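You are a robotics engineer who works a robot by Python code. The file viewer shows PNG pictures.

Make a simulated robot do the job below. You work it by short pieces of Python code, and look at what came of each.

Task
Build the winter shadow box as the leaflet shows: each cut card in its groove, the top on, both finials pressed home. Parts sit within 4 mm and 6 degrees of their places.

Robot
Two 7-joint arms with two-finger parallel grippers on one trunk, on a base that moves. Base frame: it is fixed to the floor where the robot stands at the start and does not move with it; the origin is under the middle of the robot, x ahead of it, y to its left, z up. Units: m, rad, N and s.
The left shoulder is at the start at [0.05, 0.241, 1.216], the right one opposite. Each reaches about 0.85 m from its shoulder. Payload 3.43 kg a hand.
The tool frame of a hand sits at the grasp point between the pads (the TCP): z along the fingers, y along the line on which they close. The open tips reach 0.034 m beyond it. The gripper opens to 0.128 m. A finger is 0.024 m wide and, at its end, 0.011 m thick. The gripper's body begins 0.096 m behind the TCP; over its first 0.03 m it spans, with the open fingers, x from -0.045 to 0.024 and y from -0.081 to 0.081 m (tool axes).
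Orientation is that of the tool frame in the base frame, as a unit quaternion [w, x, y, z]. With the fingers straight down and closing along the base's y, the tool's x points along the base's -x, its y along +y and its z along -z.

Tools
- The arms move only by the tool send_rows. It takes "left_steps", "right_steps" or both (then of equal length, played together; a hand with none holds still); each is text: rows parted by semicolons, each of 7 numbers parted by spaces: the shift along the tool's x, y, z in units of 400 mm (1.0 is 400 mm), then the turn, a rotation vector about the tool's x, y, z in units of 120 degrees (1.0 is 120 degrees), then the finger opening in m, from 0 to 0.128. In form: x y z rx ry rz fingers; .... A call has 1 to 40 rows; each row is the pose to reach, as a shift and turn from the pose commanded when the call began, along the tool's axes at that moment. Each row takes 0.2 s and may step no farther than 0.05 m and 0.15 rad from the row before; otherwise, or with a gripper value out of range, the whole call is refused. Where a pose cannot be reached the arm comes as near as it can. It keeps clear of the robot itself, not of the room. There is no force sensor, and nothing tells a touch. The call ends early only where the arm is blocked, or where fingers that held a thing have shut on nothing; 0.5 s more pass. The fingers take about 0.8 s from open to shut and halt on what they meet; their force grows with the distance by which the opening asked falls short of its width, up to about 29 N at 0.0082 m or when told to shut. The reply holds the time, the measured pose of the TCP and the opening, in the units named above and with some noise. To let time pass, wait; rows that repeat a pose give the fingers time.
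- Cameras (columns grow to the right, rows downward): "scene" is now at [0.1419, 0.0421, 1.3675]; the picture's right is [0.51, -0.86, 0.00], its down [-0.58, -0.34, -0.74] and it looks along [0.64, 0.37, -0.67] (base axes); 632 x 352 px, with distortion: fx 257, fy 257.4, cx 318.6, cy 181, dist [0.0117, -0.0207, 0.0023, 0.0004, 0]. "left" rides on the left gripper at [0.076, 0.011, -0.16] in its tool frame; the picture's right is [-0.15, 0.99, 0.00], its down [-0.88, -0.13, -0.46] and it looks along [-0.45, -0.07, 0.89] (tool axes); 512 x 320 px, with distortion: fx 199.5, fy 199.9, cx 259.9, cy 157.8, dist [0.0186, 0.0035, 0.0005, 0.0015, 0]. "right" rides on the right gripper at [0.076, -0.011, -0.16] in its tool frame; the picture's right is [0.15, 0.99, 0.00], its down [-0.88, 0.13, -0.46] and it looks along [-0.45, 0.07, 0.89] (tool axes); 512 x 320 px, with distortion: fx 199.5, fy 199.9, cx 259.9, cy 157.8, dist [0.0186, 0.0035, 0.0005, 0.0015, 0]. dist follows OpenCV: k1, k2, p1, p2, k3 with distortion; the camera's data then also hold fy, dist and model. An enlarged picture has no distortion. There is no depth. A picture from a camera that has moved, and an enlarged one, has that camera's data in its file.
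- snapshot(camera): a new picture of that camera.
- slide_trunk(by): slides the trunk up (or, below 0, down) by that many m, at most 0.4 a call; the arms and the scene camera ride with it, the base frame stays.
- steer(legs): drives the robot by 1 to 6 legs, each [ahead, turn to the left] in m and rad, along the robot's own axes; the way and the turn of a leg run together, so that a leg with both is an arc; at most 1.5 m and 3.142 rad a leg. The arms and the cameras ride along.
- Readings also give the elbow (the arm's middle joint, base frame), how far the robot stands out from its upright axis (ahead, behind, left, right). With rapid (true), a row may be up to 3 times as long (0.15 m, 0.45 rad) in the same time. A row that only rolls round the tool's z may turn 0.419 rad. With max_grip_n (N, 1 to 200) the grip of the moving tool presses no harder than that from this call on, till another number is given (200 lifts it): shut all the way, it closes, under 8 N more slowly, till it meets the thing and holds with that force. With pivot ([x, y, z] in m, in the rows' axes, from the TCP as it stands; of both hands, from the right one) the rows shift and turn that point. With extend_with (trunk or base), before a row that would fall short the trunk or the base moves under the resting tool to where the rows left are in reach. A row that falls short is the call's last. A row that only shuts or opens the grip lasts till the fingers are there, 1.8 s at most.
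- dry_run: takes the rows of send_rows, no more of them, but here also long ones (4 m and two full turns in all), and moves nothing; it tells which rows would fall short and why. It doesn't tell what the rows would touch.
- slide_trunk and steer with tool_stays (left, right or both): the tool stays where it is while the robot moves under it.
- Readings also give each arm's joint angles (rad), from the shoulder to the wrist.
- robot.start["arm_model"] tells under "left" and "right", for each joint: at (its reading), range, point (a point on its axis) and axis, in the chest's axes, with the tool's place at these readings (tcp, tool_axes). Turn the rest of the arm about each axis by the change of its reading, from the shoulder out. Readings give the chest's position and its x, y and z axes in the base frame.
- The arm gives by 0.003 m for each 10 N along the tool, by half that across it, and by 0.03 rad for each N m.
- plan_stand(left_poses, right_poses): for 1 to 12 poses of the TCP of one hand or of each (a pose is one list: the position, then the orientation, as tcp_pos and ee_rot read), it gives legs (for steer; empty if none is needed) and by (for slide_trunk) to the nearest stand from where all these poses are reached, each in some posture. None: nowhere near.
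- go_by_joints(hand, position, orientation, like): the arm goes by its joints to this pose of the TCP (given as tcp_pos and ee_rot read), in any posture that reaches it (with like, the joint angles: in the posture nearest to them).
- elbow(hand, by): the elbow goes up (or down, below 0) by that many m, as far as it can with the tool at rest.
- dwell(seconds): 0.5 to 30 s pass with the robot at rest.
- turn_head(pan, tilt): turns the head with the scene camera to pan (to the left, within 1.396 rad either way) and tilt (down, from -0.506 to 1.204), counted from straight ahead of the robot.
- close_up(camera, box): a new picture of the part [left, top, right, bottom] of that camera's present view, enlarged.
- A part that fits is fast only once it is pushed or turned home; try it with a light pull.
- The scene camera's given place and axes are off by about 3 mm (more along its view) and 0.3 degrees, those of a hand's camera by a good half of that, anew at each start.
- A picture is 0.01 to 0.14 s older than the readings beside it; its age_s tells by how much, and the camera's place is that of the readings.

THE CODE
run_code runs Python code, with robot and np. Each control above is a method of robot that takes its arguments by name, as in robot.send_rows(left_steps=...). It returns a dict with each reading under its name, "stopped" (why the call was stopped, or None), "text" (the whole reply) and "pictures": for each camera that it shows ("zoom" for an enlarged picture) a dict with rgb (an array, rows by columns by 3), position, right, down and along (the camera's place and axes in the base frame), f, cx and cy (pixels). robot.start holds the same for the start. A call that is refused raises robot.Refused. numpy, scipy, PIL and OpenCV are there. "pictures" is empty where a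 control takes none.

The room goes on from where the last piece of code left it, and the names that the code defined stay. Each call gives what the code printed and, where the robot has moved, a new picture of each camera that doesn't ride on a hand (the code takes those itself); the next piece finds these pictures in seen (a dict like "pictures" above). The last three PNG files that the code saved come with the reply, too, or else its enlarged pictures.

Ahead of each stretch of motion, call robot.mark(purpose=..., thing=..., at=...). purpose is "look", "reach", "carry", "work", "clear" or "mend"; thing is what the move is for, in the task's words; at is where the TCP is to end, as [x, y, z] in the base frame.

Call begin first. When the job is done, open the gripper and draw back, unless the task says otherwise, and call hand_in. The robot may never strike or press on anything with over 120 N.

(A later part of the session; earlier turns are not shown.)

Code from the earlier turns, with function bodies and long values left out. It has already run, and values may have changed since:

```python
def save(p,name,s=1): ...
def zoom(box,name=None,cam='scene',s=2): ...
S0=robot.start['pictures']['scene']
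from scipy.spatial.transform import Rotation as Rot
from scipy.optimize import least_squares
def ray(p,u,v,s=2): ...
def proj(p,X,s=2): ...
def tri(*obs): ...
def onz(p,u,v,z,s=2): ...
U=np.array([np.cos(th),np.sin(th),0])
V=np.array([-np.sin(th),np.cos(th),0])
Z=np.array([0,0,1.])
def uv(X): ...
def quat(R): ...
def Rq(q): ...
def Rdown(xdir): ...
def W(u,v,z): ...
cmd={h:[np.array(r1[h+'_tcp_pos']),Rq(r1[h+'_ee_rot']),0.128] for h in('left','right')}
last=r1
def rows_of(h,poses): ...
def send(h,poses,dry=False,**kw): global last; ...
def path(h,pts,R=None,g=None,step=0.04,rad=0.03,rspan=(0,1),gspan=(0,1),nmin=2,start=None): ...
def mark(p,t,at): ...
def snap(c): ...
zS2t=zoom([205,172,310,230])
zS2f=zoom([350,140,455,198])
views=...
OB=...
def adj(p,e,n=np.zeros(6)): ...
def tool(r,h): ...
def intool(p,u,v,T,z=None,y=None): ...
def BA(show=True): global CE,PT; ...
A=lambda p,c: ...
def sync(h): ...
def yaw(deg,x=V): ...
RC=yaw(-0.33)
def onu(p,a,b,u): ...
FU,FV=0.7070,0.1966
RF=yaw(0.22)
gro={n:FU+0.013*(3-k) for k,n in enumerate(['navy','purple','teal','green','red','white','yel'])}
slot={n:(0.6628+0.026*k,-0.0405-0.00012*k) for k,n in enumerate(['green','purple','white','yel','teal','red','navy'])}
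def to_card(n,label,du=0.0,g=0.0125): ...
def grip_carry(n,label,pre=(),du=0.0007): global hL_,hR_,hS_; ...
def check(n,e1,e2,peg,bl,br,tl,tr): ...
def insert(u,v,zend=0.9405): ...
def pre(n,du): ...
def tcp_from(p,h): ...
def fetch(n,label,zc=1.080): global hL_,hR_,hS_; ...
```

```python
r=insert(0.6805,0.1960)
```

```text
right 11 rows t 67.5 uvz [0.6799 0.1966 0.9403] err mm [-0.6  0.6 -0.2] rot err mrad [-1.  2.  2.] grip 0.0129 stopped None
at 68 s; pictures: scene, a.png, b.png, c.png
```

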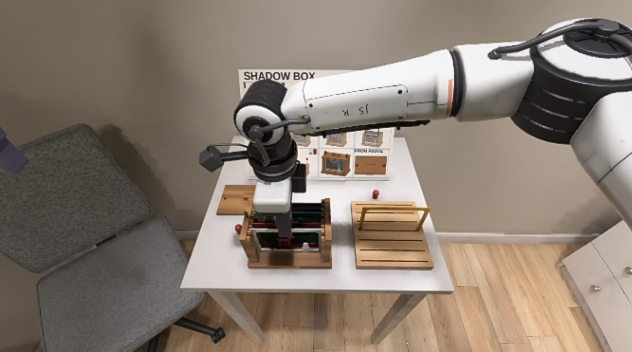

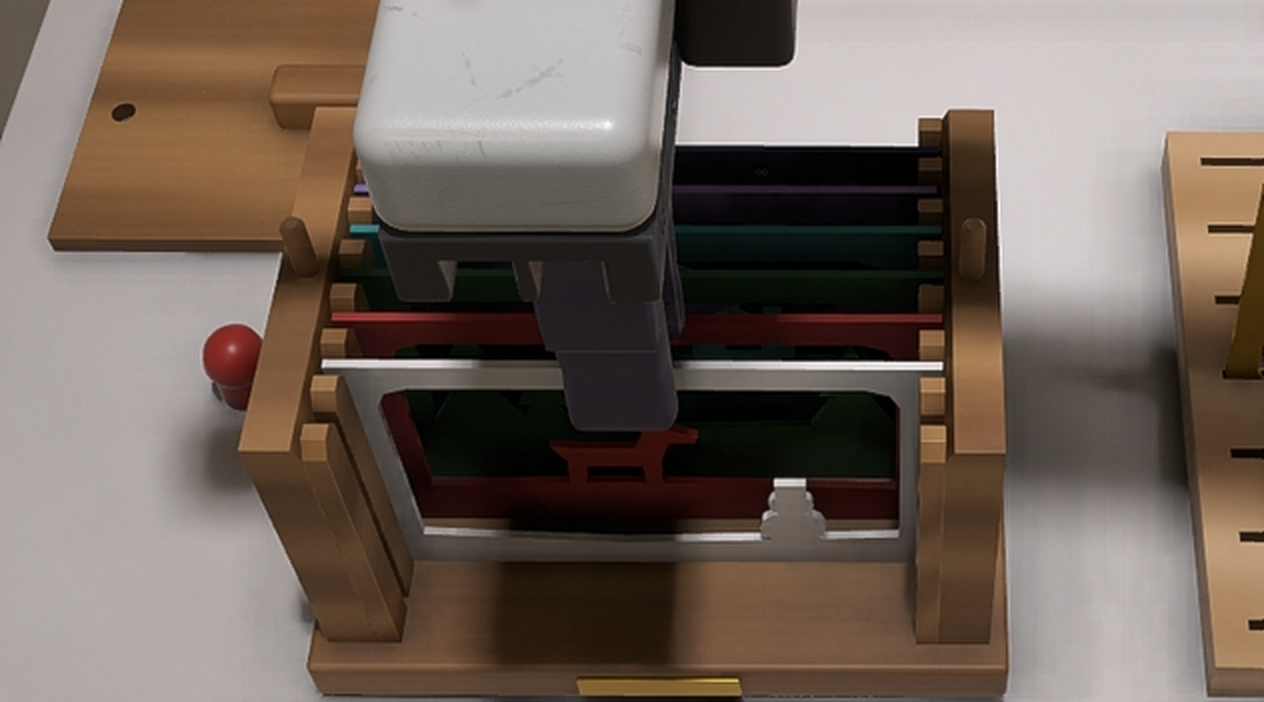

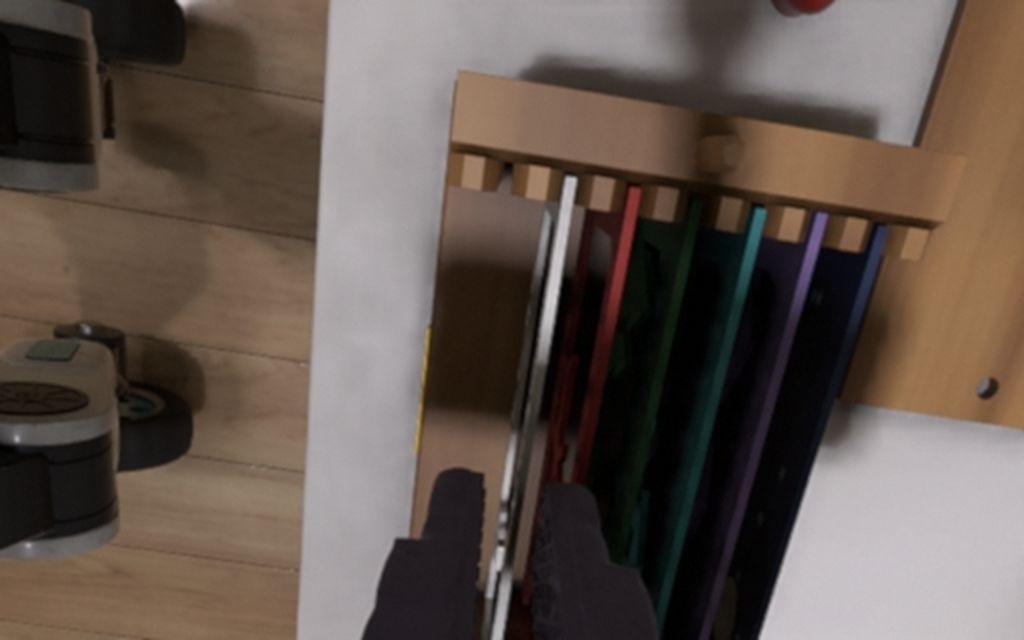

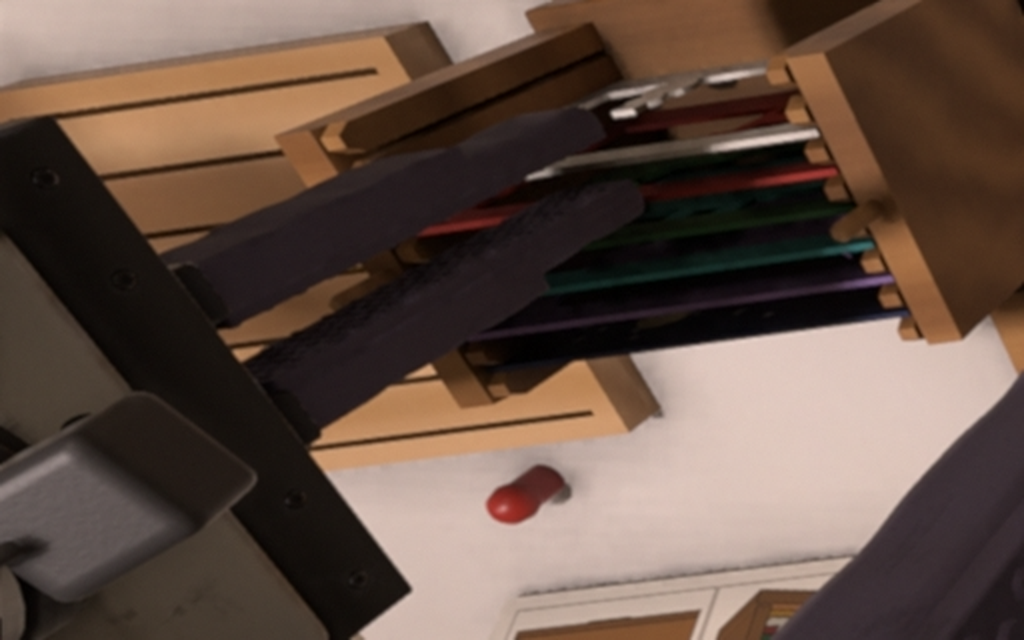

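```python
fetch('yel','yellow border card')
```

```text
right 14 rows t 71.2 uvz [ 0.7406 -0.0411  0.9131] err mm [-0.2 -0.3 -0.4] rot err mrad [-2. -4. -1.] grip 0.0008 stopped None
right 14 rows t 74.3 uvz [0.6679 0.1969 1.0424] err mm [-0.1  1.1 -0.6] rot err mrad [ 2.  4. -3.] grip 0.0008 stopped None
at 74 s; pictures: scene, a.png, b.png, c.png
```

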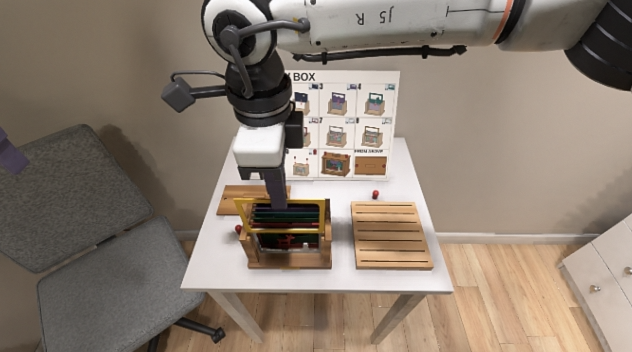

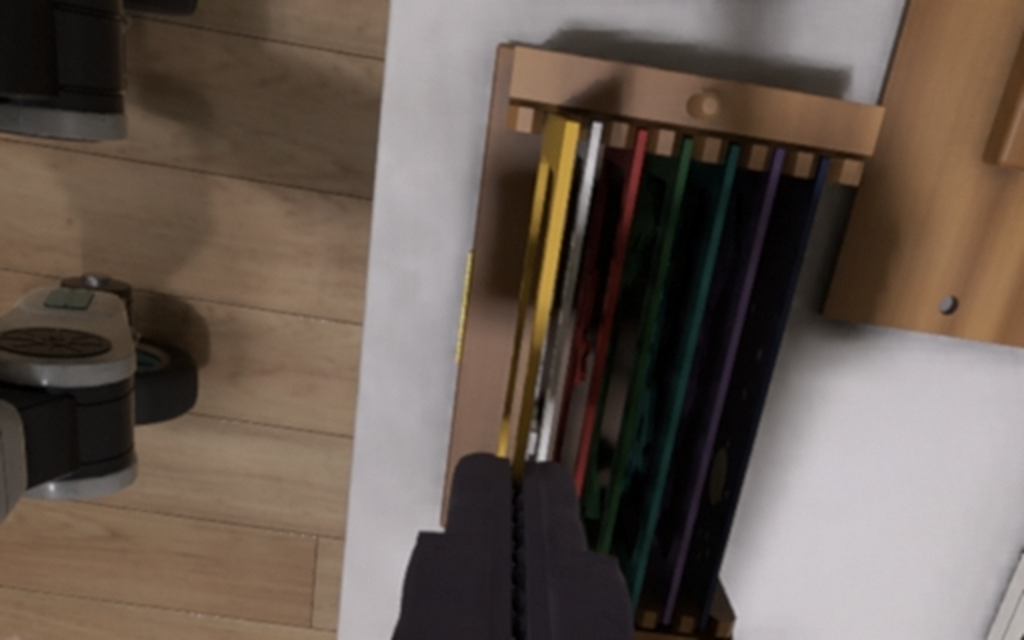

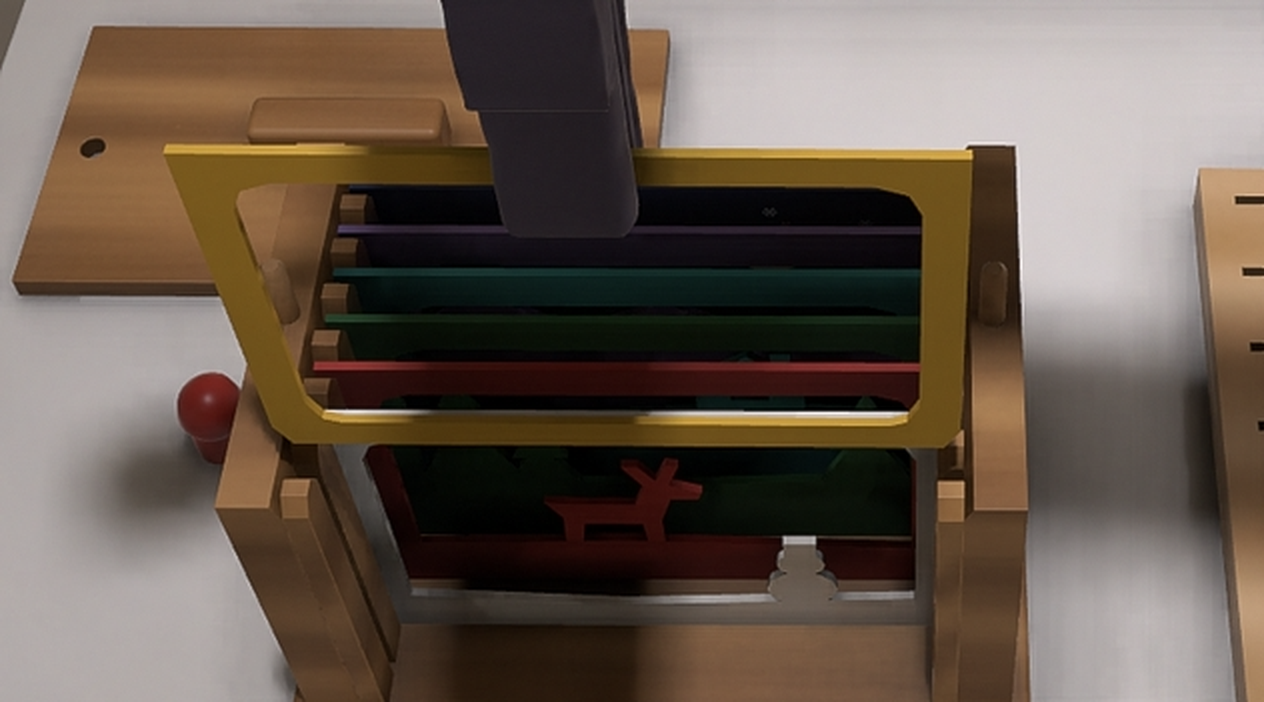

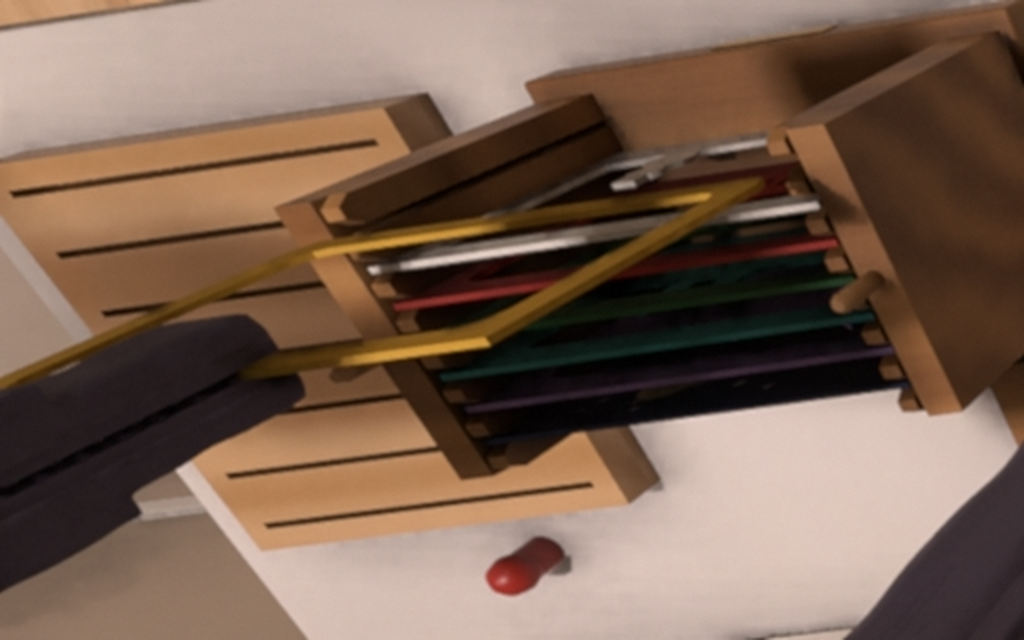

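```python
check('yel',(544,135),(498,455),(708,104),(291,442),(944,448),(165,153),(972,160))
```

```text
edge-groove mm 1.5671790328244395 2.0412233717485018 peg-ref mm [0.8268 1.417  0.0461]
[[0.6688 0.2704 0.9132]
 [0.6688 0.1254 0.9122]
 [0.6667 0.2709 1.0222]
 [0.6667 0.1214 1.0214]]
bottom dv mm 1.258768291530099 top dv -0.4673357912007847
at 74 s; pictures: none, as the robot has not moved
```

```python
r=insert(0.6674,0.1951)
```

```text
right 11 rows t 77.0 uvz [0.6664 0.1967 0.9399] err mm [-1.   1.6 -0.6] rot err mrad [ 4. -5. -1.] grip 0.0129 stopped None
at 77 s; pictures: scene, a.png, b.png, c.png
```

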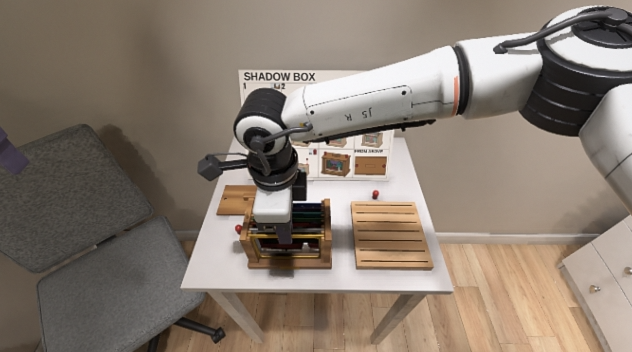

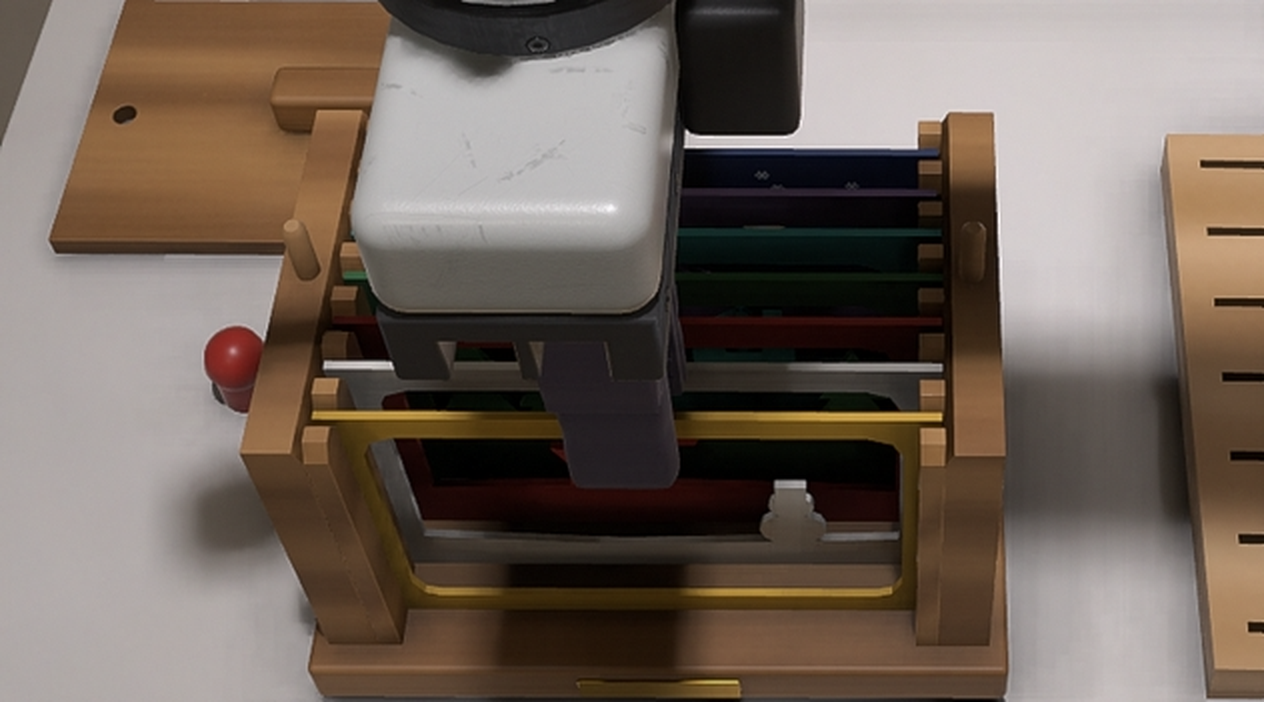

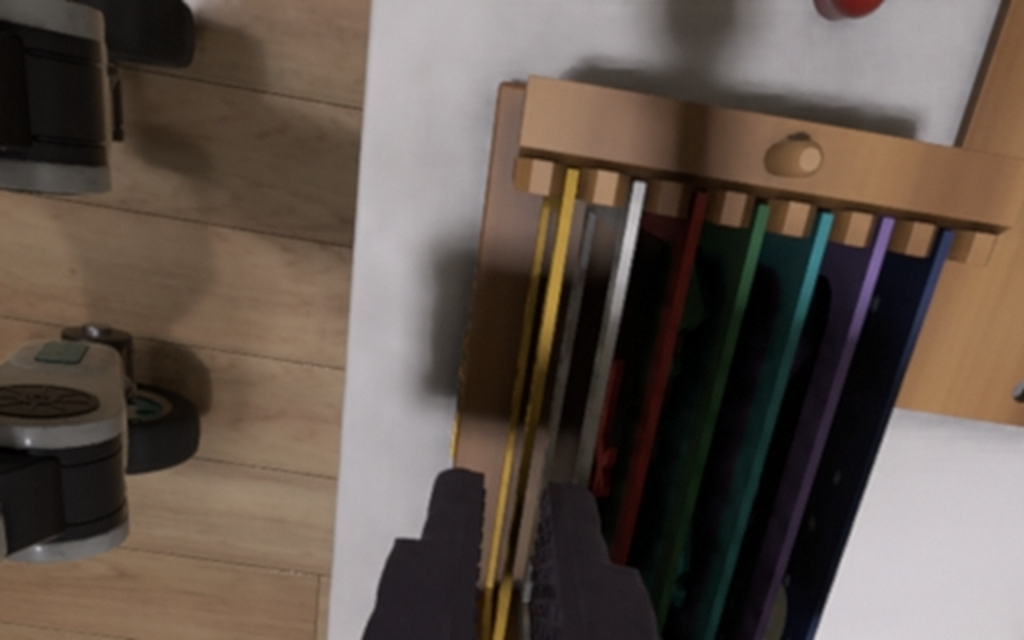

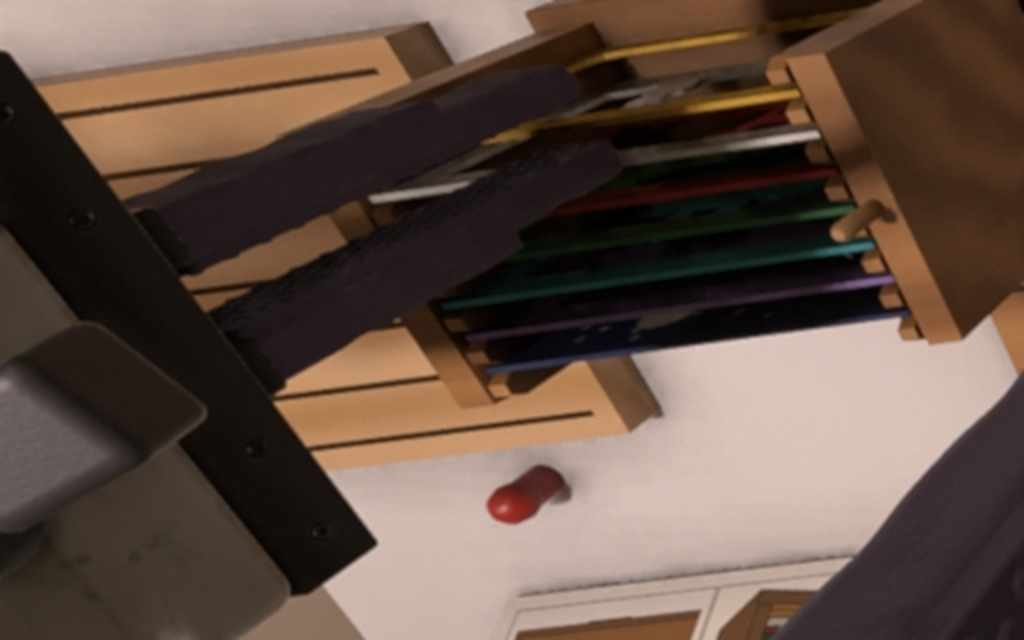

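```python
Sn=snap('scene')
t=tri((A(S0,'scene'),566,131),(A(Sn,'scene'),478,140));print('leaflet TL',uv(t[0]),t[1])
t=tri((A(S0,'scene'),801,151),(A(zS2f,'scene'),520,0));
q=A(zS2t,'scene');print('leaflet foot',uv(onz(q,520,102,.78)))
print('handle front bottom',uv(onz(q,474,355,.7865)),uv(onz(q,728,356,.7865)))
for z in (.80,.802,.804,.806): print(z,'handle top back',uv(onz(q,468,262,z)),uv(onz(q,726,264,z)))
RT=yaw(-0.3,-V);RR=yaw(0,-U)
p=cmd['right'][0]
psR=path('right',[p+Z*(1.03-p[2]),W(0.80,-0.06,1.06)],RR,0.04,rad=0.05,rspan=(.15,1),gspan=(.2,.8))
send('right',psR,dry=True)
psL=path('left',[W(0.835,0.309,1.05),W(0.8458,0.309,0.875)],RT,0.04,rad=0.08,rspan=(0,.68),gspan=(0,.6))
send('left',psL,dry=True)
send('left',psL+[(W(0.8458,0.309,0.822),RT,0.04),(W(0.8458,0.309,0.99),RT,0.04),(W(0.707,0.197,0.99),RT,0.04),(W(0.707,0.197,0.945),RT,0.04),(W(0.746,0.331,0.99),RT,0.04),(W(0.746,0.331,0.82),RT,0.04)],dry=True);
```

```text
leaflet TL [1.0679 0.3412 1.0461] [np.float64(0.1), np.float64(0.1)]
leaflet foot [0.9225 0.3445 0.78  ]
handle front bottom [0.8393 0.3383 0.7865] [0.8394 0.2799 0.7865]
0.8 handle top back [0.8558 0.34   0.8   ] [0.8557 0.2806 0.8   ]
0.802 handle top back [0.8543 0.3393 0.802 ] [0.8541 0.28   0.802 ]
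0.804 handle top back [0.8527 0.3385 0.804 ] [0.8525 0.2795 0.804 ]
0.806 handle top back [0.8511 0.3378 0.806 ] [0.8509 0.279  0.806 ]
17 rows: every row is in reach
21 rows: left hand would fall short: row 13, 14, 15, 16, 17, 18, 19, 20, 21 (row 13: joint 1, 2 at its end (1 is at the shoulder); short by 0.029 m and 0.122 rad; another posture of the arm reaches the last pose; with extend_with the robot looks for a place from which the rows are in reach)
27 rows: left hand would fall short: row 13, 14, 15, 16, 17, 18, 19, 20, 21, 22, 23, 24, 25, 26, 27 (row 13: joint 1, 2 at its end (1 is at the shoulder); short by 0.029 m and 0.122 rad; another posture of the arm reaches the last pose; with extend_with the robot looks for a place from which the rows are in reach)
at 77 s; pictures: scene
```

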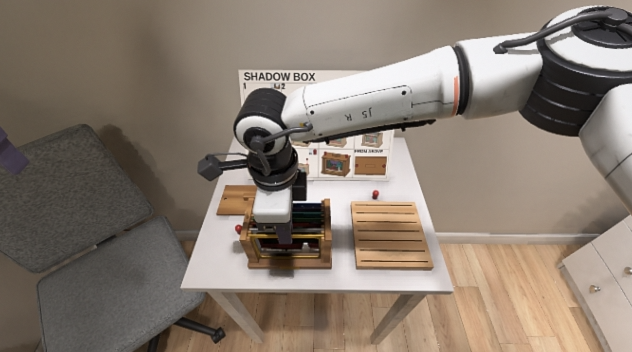

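```python
AM=robot.start['arm_model']
def fk(h,q,r=None):
    r=r or last;m=AM[h];R=np.eye(3);t=np.zeros(3);pts=[]
    for i in range(7):
        p=np.array(m['point'][i]);pts.append(R@p+t)
        Ri=Rot.from_rotvec(np.array(m['axis'][i])*(q[i]-m['at'][i])).as_matrix()
        t=t+R@(p-Ri@p);R=R@Ri
    C=np.array(r['chest axes']).T;c=np.array(r['chest position'])
    return C@(R@np.array(m['tcp'])+t)+c,C@R@np.array(m['tool_axes']).T,[C@p+c for p in pts]
def ik(h,P,R,q0):
    lo,hi=np.array(AM[h]['range']).T
    def f(q):
        p,Rr,_=fk(h,q);return np.r_[(p-P)*100,Rot.from_matrix(Rr@R.T).as_rotvec()*30,(q-q0)*0.1]
    return least_squares(f,q0,bounds=(lo,hi)).x
print(uv(fk('right',last['right_joint angles'])[0]),uv(last['right_tcp_pos']))
PL=W(0.825,0.32,1.03)
qg=ik('left',PL,RT,np.array([1.58,0.5,1.585,1.3,1.56,-1.566,2.3]));print(qg)
q0=np.array(last['left_joint angles'])
for s in np.linspace(0,1,9):
    p,R,pts=fk('left',q0+(qg-q0)*s);print(uv(p),uv(R[:,2]),uv(pts[3]))
for P in [(0.8458,0.309,0.822),(0.707,0.197,0.945),(0.746,0.331,0.82),(0.707,0.279,0.95)]: print(P,ik('left',W(*P),RT,qg))
```

```text
[0.6661 0.1956 0.941 ] [0.6664 0.1967 0.9399]
[ 1.4434 -0.4014  2.5656  0.0349  2.8623 -1.6332  1.9838]
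[0.6376 0.5857 1.1606] [-0.0004  0.0022 -1.    ] [0.3449 0.645  1.3633]
[0.6705 0.5853 1.29  ] [ 0.4813 -0.4284 -0.7647] [0.3219 0.676  1.2832]
[0.6221 0.6475 1.4052] [ 0.7143 -0.6842 -0.147 ] [0.3312 0.6818 1.1964]
[0.5308 0.755  1.4274] [ 0.5551 -0.622   0.5521] [0.372  0.661  1.1192]
[0.4728 0.8562 1.3285] [ 0.1046 -0.2388  0.9654] [0.4359 0.6141 1.0664]
[0.5107 0.8864 1.1536] [-0.3426  0.3079  0.8876] [0.5077 0.5441 1.0475]
[0.6451 0.7996 0.9941] [-0.4995  0.7695  0.3978] [0.569  0.4566 1.0639]
[0.8071 0.5935 0.9296] [-0.2882  0.9325 -0.2174] [0.603  0.3595 1.108 ]
[0.9001 0.3141 0.9786] [ 0.1174  0.73   -0.6732] [0.5984 0.2627 1.1645]
(0.8458, 0.309, 0.822) [ 1.0932 -0.3872  2.5656  0.0349  2.8623 -1.1578  2.2719]
(0.707, 0.197, 0.945) [ 1.1739 -0.4014  2.5656  0.0349  2.8623 -1.4271  2.1718]
(0.746, 0.331, 0.82) [ 1.0279 -0.4014  2.5656  0.0349  2.8623 -1.2773  2.2681]
(0.707, 0.279, 0.95) [ 1.2188 -0.4014  2.5656  0.0349  2.8623 -1.5621  2.1071]
at 77 s; pictures: none, as the robot has not moved
```

```python
for seed in ([1.58,0.5,-1.585,1.3,1.58,-1.566,2.39],[1.3,0.6,-1.2,1.3,1.58,-1.566,2.39]):
    qg=ik('left',PL,RT,np.array(seed));print(qg)
    for s in np.linspace(0,1,9):
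        p,R,pts=fk('left',q0+(qg-q0)*s);print(uv(p),uv(R[:,2]),uv(pts[3]))
for P in [(0.8458,0.309,0.822),(0.707,0.197,0.945),(0.746,0.331,0.82),(0.707,0.279,0.95)]: print(P,ik('left',W(*P),RT,qg))
for pts in ([W(0.68,0.56,1.0),W(0.835,0.309,1.0),W(0.8458,0.309,0.875)],[W(0.64,0.58,0.95),W(0.835,0.45,0.95),W(0.8458,0.309,0.9)],[W(0.64,0.58,0.88),W(0.835,0.45,0.88),W(0.8458,0.309,0.9)],[W(0.66,0.40,1.12),W(0.835,0.32,1.03),W(0.8458,0.309,0.875)]):
    send('left',path('left',pts,RT,0.04,rad=0.08,rspan=(0,.68),gspan=(0,.6)),dry=True)
```

```text
[ 1.6544  0.5099 -1.5531  1.2552  1.6222 -1.6488  2.3087]
[0.6376 0.5857 1.1606] [-0.0004  0.0022 -1.    ] [0.3449 0.645  1.3633]
[0.628  0.625  1.1238] [ 0.0477 -0.1423 -0.9887] [0.3203 0.6695 1.3085]
[0.6336 0.6298 1.0728] [ 0.0697 -0.2855 -0.9559] [0.321  0.6814 1.2488]
[0.6569 0.6015 1.0235] [ 0.0551 -0.4047 -0.9128] [0.3469 0.6804 1.1952]
[0.6923 0.5476 0.9885] [ 0.0049 -0.4754 -0.8798] [0.3929 0.6665 1.1578]
[0.7305 0.4803 0.9732] [-0.0621 -0.4757 -0.8774] [0.4506 0.6406 1.1433]
[0.7651 0.4129 0.9766] [-0.1102 -0.3932 -0.9128] [0.5095 0.6042 1.1543]
[0.7954 0.3572 0.9955] [-0.0984 -0.2288 -0.9685] [0.5592 0.5591 1.189 ]
[0.825 0.32  1.03 ] [ 0.  0. -1.] [0.5913 0.5076 1.2416]
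[ 1.5133  0.4925 -1.3084  1.2553  1.4476 -1.7777  2.3041]
[0.6376 0.5857 1.1606] [-0.0004  0.0022 -1.    ] [0.3449 0.645  1.3633]
[0.6282 0.6276 1.1264] [ 0.0448 -0.1205 -0.9917] [0.3218 0.6695 1.3082]
[0.6321 0.6376 1.0772] [ 0.0631 -0.2448 -0.9675] [0.3223 0.6814 1.2483]
[0.653  0.6159 1.0276] [ 0.0489 -0.3514 -0.9349] [0.3464 0.6803 1.1934]
[0.687  0.5684 0.9904] [ 0.0042 -0.4175 -0.9087] [0.3899 0.6662 1.1526]
[0.7264 0.5048 0.9724] [-0.0551 -0.4219 -0.905 ] [0.4457 0.6398 1.1324]
[0.764  0.4362 0.9746] [-0.0985 -0.3514 -0.931 ] [0.5044 0.6027 1.1359]
[0.7967 0.3724 0.9944] [-0.0894 -0.2057 -0.9745] [0.5567 0.5565 1.1622]
[0.825 0.32  1.03 ] [ 0. -0. -1.] [0.5942 0.5034 1.2068]
(0.8458, 0.309, 0.822) [ 1.2166  0.3472 -1.4325  0.9552  1.2893 -1.3915  2.1709]
(0.707, 0.197, 0.945) [ 1.3245  0.3965 -1.3814  1.6978  1.3561 -1.6888  2.8278]
(0.746, 0.331, 0.82) [ 1.1316  0.6608 -1.4524  1.547   1.2279 -1.4098  2.4541]
(0.707, 0.279, 0.95) [ 1.3199  0.6382 -1.3569  1.8179  1.3904 -1.6788  2.709 ]
21 rows: left hand would fall short: row 14, 15, 16, 17, 18, 19, 20, 21 (row 14: joint 1, 2 at its end (1 is at the shoulder); short by 0.004 m and 0.0 rad; another posture of the arm reaches the last pose; with extend_with the robot looks for a place from which the rows are in reach)
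21 rows: left hand would fall short: row 15, 16, 17, 18, 19, 20, 21 (row 15: joint 1, 2 at its end (1 is at the shoulder); short by 0.016 m and 0.0 rad; another posture of the arm reaches the last pose; with extend_with the robot looks for a place from which the rows are in reach)
21 rows: left hand would fall short: row 14, 15, 16, 17, 18, 19, 20, 21 (row 14: joint 1, 2 at its end (1 is at the shoulder); short by 0.005 m and 0.017 rad; another posture of the arm reaches the last pose; with extend_with the robot looks for a place from which the rows are in reach)
21 rows: left hand would fall short: row 14, 15, 16, 17, 18, 19, 20, 21 (row 14: joint 1, 2 at its end (1 is at the shoulder); short by 0.033 m and 0.07 rad; another posture of the arm reaches the last pose; with extend_with the robot looks for a place from which the rows are in reach)
at 77 s; pictures: scene
```

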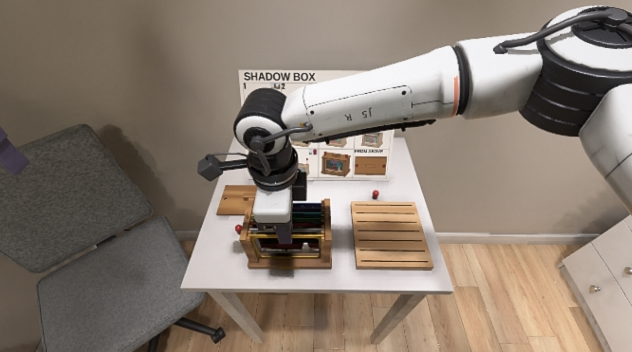

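```python
mark('clear','yellow border card',W(0.80,-0.06,1.06))
rA=send('right',psR)
zRa=zoom([370,20,512,140],'c.png',cam='right');zSa=zoom([210,178,345,272],'b.png')
RT=yaw(-0.3,V);PL=W(0.838,0.312,1.05)
qg=ik('left',PL,RT,np.array([1.6,0.5,-1.45,1.3,1.58,-1.6,-0.8]));print(qg)
mark('reach','the top',W(0.8458,0.309,0.823))
last=robot.go_by_joints(hand='left',position=[float(x) for x in PL],orientation=[float(x) for x in quat(RT)],like=[float(x) for x in qg]);print(last['text'])
cmd['left']=[PL.copy(),RT.copy(),0.128];print(uv(last['left_tcp_pos']))
zLa=zoom([130,20,350,200],'a.png',cam='left')
```

```text
right 17 rows t 80.8 uvz [ 0.7991 -0.0599  1.0606] err mm [-0.9  0.1  0.6] rot err mrad [ 4. -1. -2.] grip 0.041 stopped None
[ 1.6541  0.4483 -1.477   1.1576  1.5879 -1.7197 -0.8669]
time: 84.8
left_tcp_pos: [0.7049, 0.5497, 1.0498]
left_ee_rot: [-0.001, 0.592, 0.806, -0.002]
left_grip_width: 0.1283
left_joint angles: [1.667, 0.443, -1.491, 1.145, 1.604, -1.717, -0.869]
left_elbow: [0.4241, 0.6438, 1.2419]
right_tcp_pos: [0.7796, 0.1843, 1.0609]
right_ee_rot: [0.002, -0.149, 0.989, 0.002]
right_grip_width: 0.041
right_joint angles: [1.827, 0.586, -1.703, 1.4, -1.363, 1.613, -2.328]
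right_elbow: [0.6317, -0.0776, 1.2781]
trunk travel left (down, up): [-0.387, 0.014]
robot x, y, heading: [0.2133, 0.2037, 0.312]
stands out: [0.656, 0.28, 0.421, 0.463]
chest position: [0.212, 0.204, 1.2139]
chest axes: [[0.9522, 0.3055, 0.0002], [-0.3055, 0.9522, -0.0002], [-0.0003, 0.0001, 1.0]]
head pan, tilt: [-0.002, 0.852]
[0.8376 0.3123 1.0498]
at 85 s; pictures: scene, c.png, b.png, a.png
```

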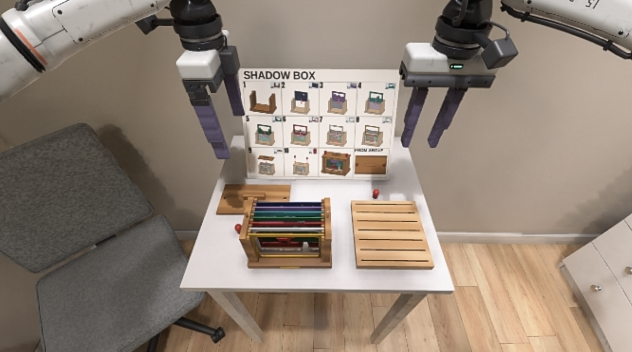

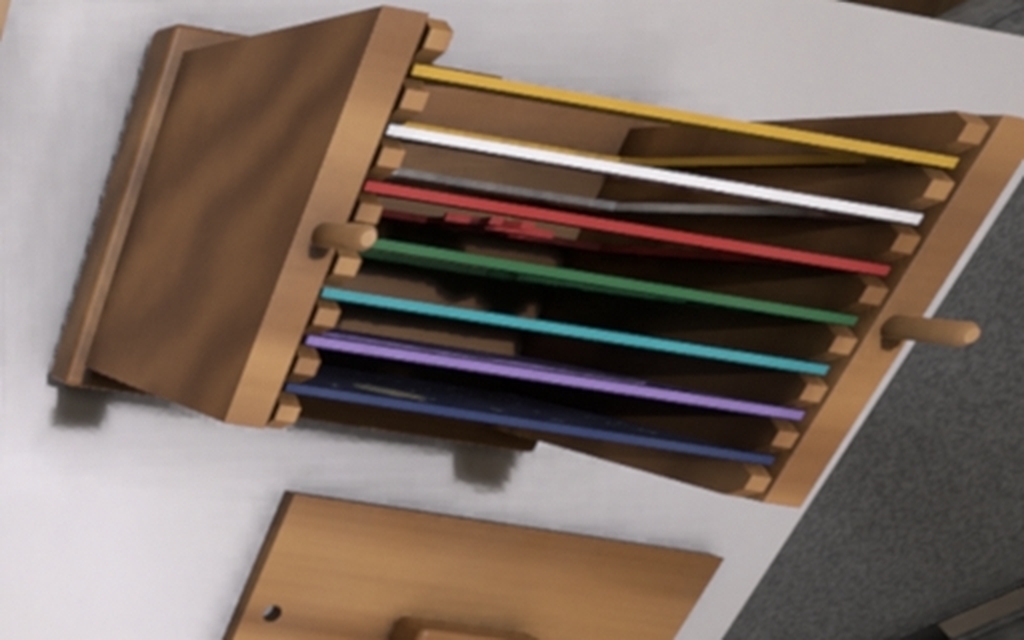

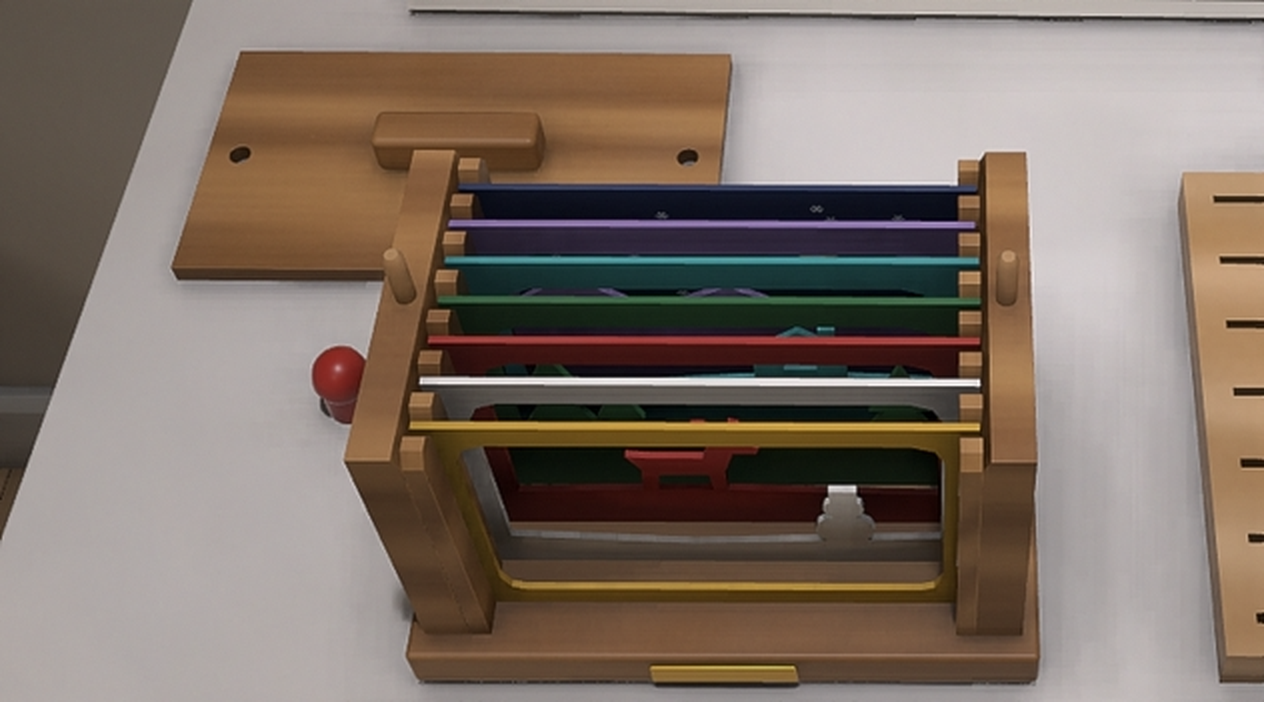

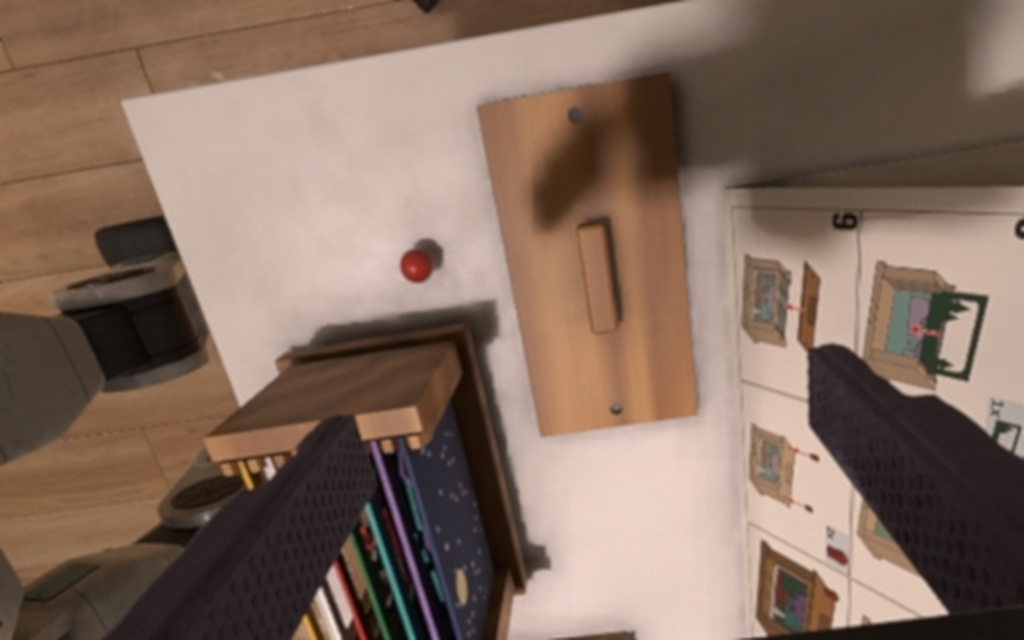

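```python
views.update(zLa=(zLa,'left','a0'),zRa=(zRa,'right','b0'),zSa=(zSa,'scene','sa'))
OB['zLa']=dict(hL=(575,116),hR=(616,409),tFL=(477,106),tBL=(668,72),tFR=(541,436),tBR=(697,414),f1=(416,266),LFo=(205,439),LBo=(416,406))
OB['zRa']=dict(RFo=(383,6),RBo=(224,421),LBo=(799,506),pR=(369,237),pL=(974,333),hR=(271,612),tFR=(291,494),tFL=(722,558))
OB['zSa']=dict(LFo=(345,460),RFo=(1036,463),LBo=(413,150),RBo=(1026,153),pL=(391,255),pR=(1008,257),hL=(240,154),hR=(688,157),f1=(340,374))
for k,g in dict(zR1='c0',zL1='d0',zL2b='d0',zR2='e0',zR3='f0',zR4='g0',zR4b='g0',zR4c='g0').items(): views[k]=(*views[k][:2],g)
BA(False)
for n in 'LFo LBo RFo RBo pL pR hL hR tFL tFR tBL tBR f1 f2'.split(): print(n,uv(PT[n]))
q=A(zLa,'left');print([uv(onz(q,*a,.804)) for a in [(578,226),(602,221),(593,333),(615,330)]])
```

```text
scene [ 0.6 -0.8  2.4 -2.4  0.7 -2.7]
left [-0.8 -1.  -1.8 -1.4  3.6  3. ]
right [ 0.6 -0.6 -1.9  0.1  0.1  0.3]
LFo [0.6567 0.2858 0.9056]
LBo [0.7573 0.2864 0.9056]
RFo [0.6575 0.1067 0.9052]
RBo [0.7581 0.1069 0.9055]
pL [0.7069 0.2791 0.9259]
pR [0.7076 0.1136 0.9256]
hL [0.8462 0.3916 0.7862]
hR [0.8459 0.2255 0.7862]
tFL [0.796  0.4037 0.7852]
tFR [0.7965 0.2134 0.7843]
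tBL [0.8965 0.4038 0.7854]
tBR [0.8969 0.2138 0.7849]
f1 [0.7463 0.3309 0.798 ]
f2 [ 0.859  -0.0259  0.7982]
[array([0.8399, 0.3396, 0.804 ]), array([0.853 , 0.3402, 0.804 ]), array([0.8395, 0.2808, 0.804 ]), array([0.8523, 0.2806, 0.804 ])]
at 85 s; pictures: none, as the robot has not moved
```

```python
RT=yaw(0.0,V);tg=W(0.8462,0.3086,0.8232)
ps=path('left',[W(0.8462,0.3086,0.95),W(0.8462,0.3086,0.832)],RT,0.036,rad=0.04,gspan=(0,.7),step=0.035)
rT=send('left',ps+[(tg,RT,0.036),(tg,RT,0.0)])
zT=zoom([190,35,330,215],'a.png',cam='left');zTs=zoom([205,160,310,230],'b.png');zTr=zoom([340,100,480,200],'c.png',cam='right')
```

```text
left 10 rows t 87.8 uvz [0.8459 0.3092 0.8233] err mm [-0.3  0.6  0.1] rot err mrad [ 0.  0. -4.] grip 0.0151 stopped None
at 88 s; pictures: scene, a.png, b.png, c.png
```

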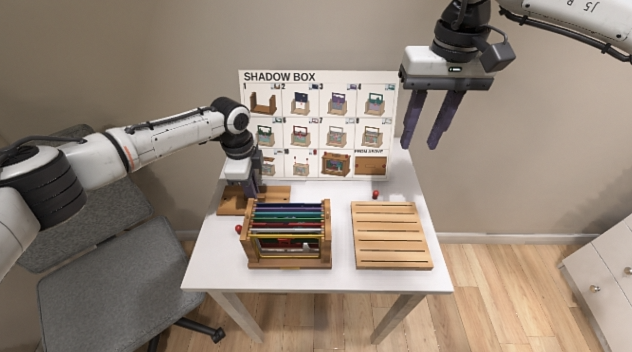

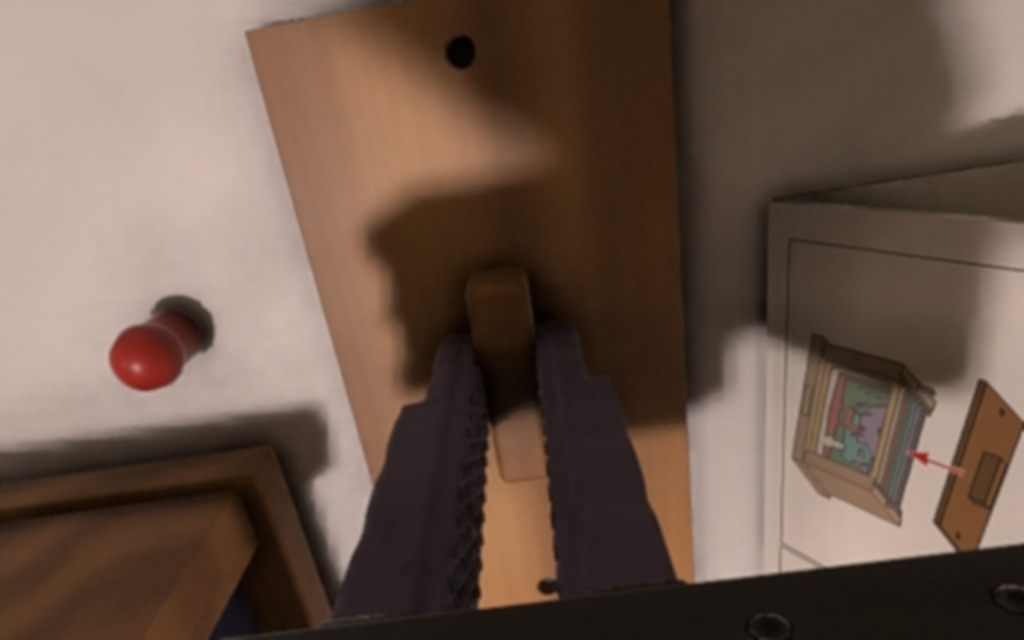

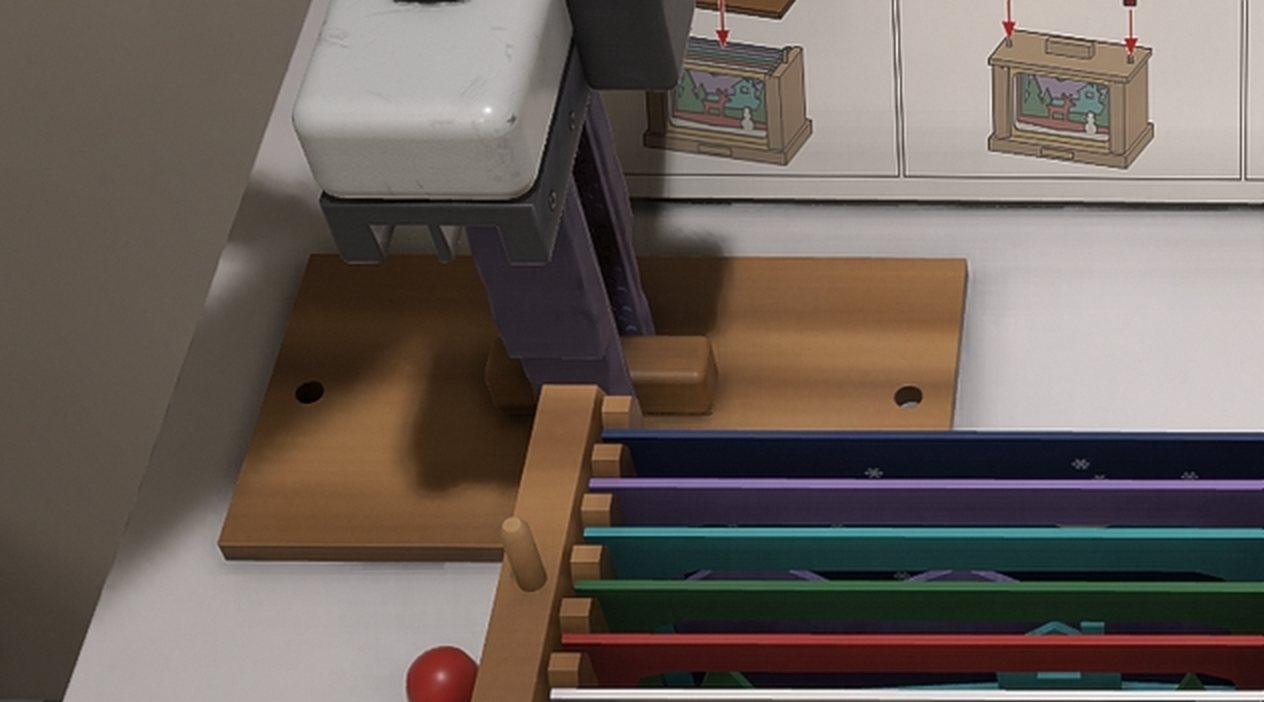

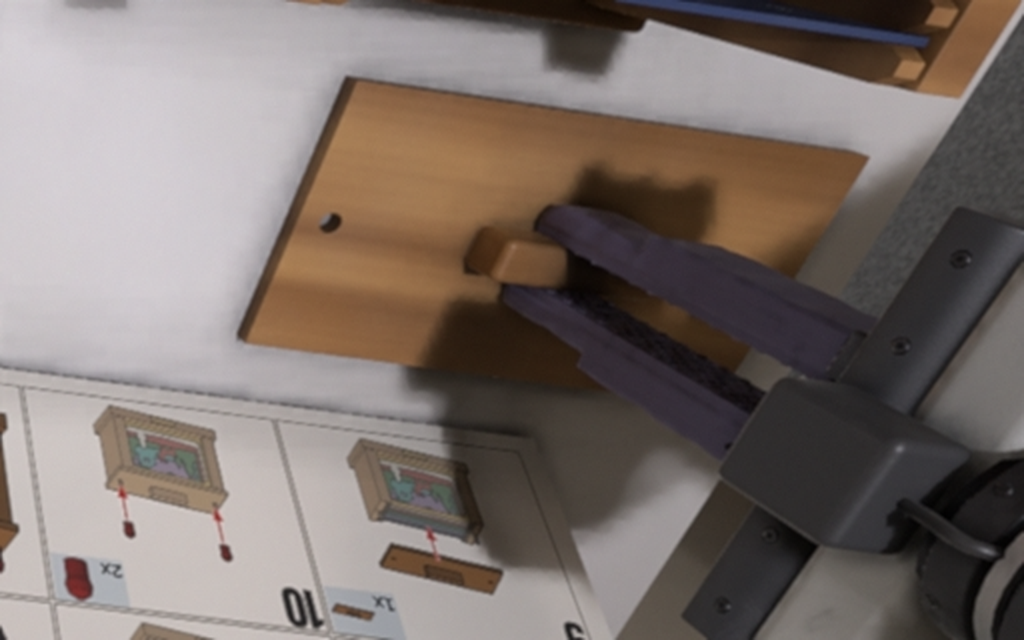

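```python
RT2=yaw(0.25,V);mark('carry','the top',W(0.7073,0.1964,0.950))
ps=path('left',[W(0.8462,0.3086,1.0),W(0.7073,0.1964,1.0),W(0.7073,0.1964,0.976)],RT2,0.0,rad=[0.045,0.024],step=0.035)
rT2=send('left',ps)
zT2=zoom([200,25,300,88],'a.png',cam='left');zTs2=zoom([222,185,342,255],'b.png');zTr2=zoom([395,15,512,125],'c.png',cam='right')
```

```text
left 13 rows t 90.7 uvz [0.7073 0.1953 0.9766] err mm [-0.  -1.1  0.6] rot err mrad [ 3. -0.  4.] grip 0.0151 stopped None
at 91 s; pictures: scene, a.png, b.png, c.png
```

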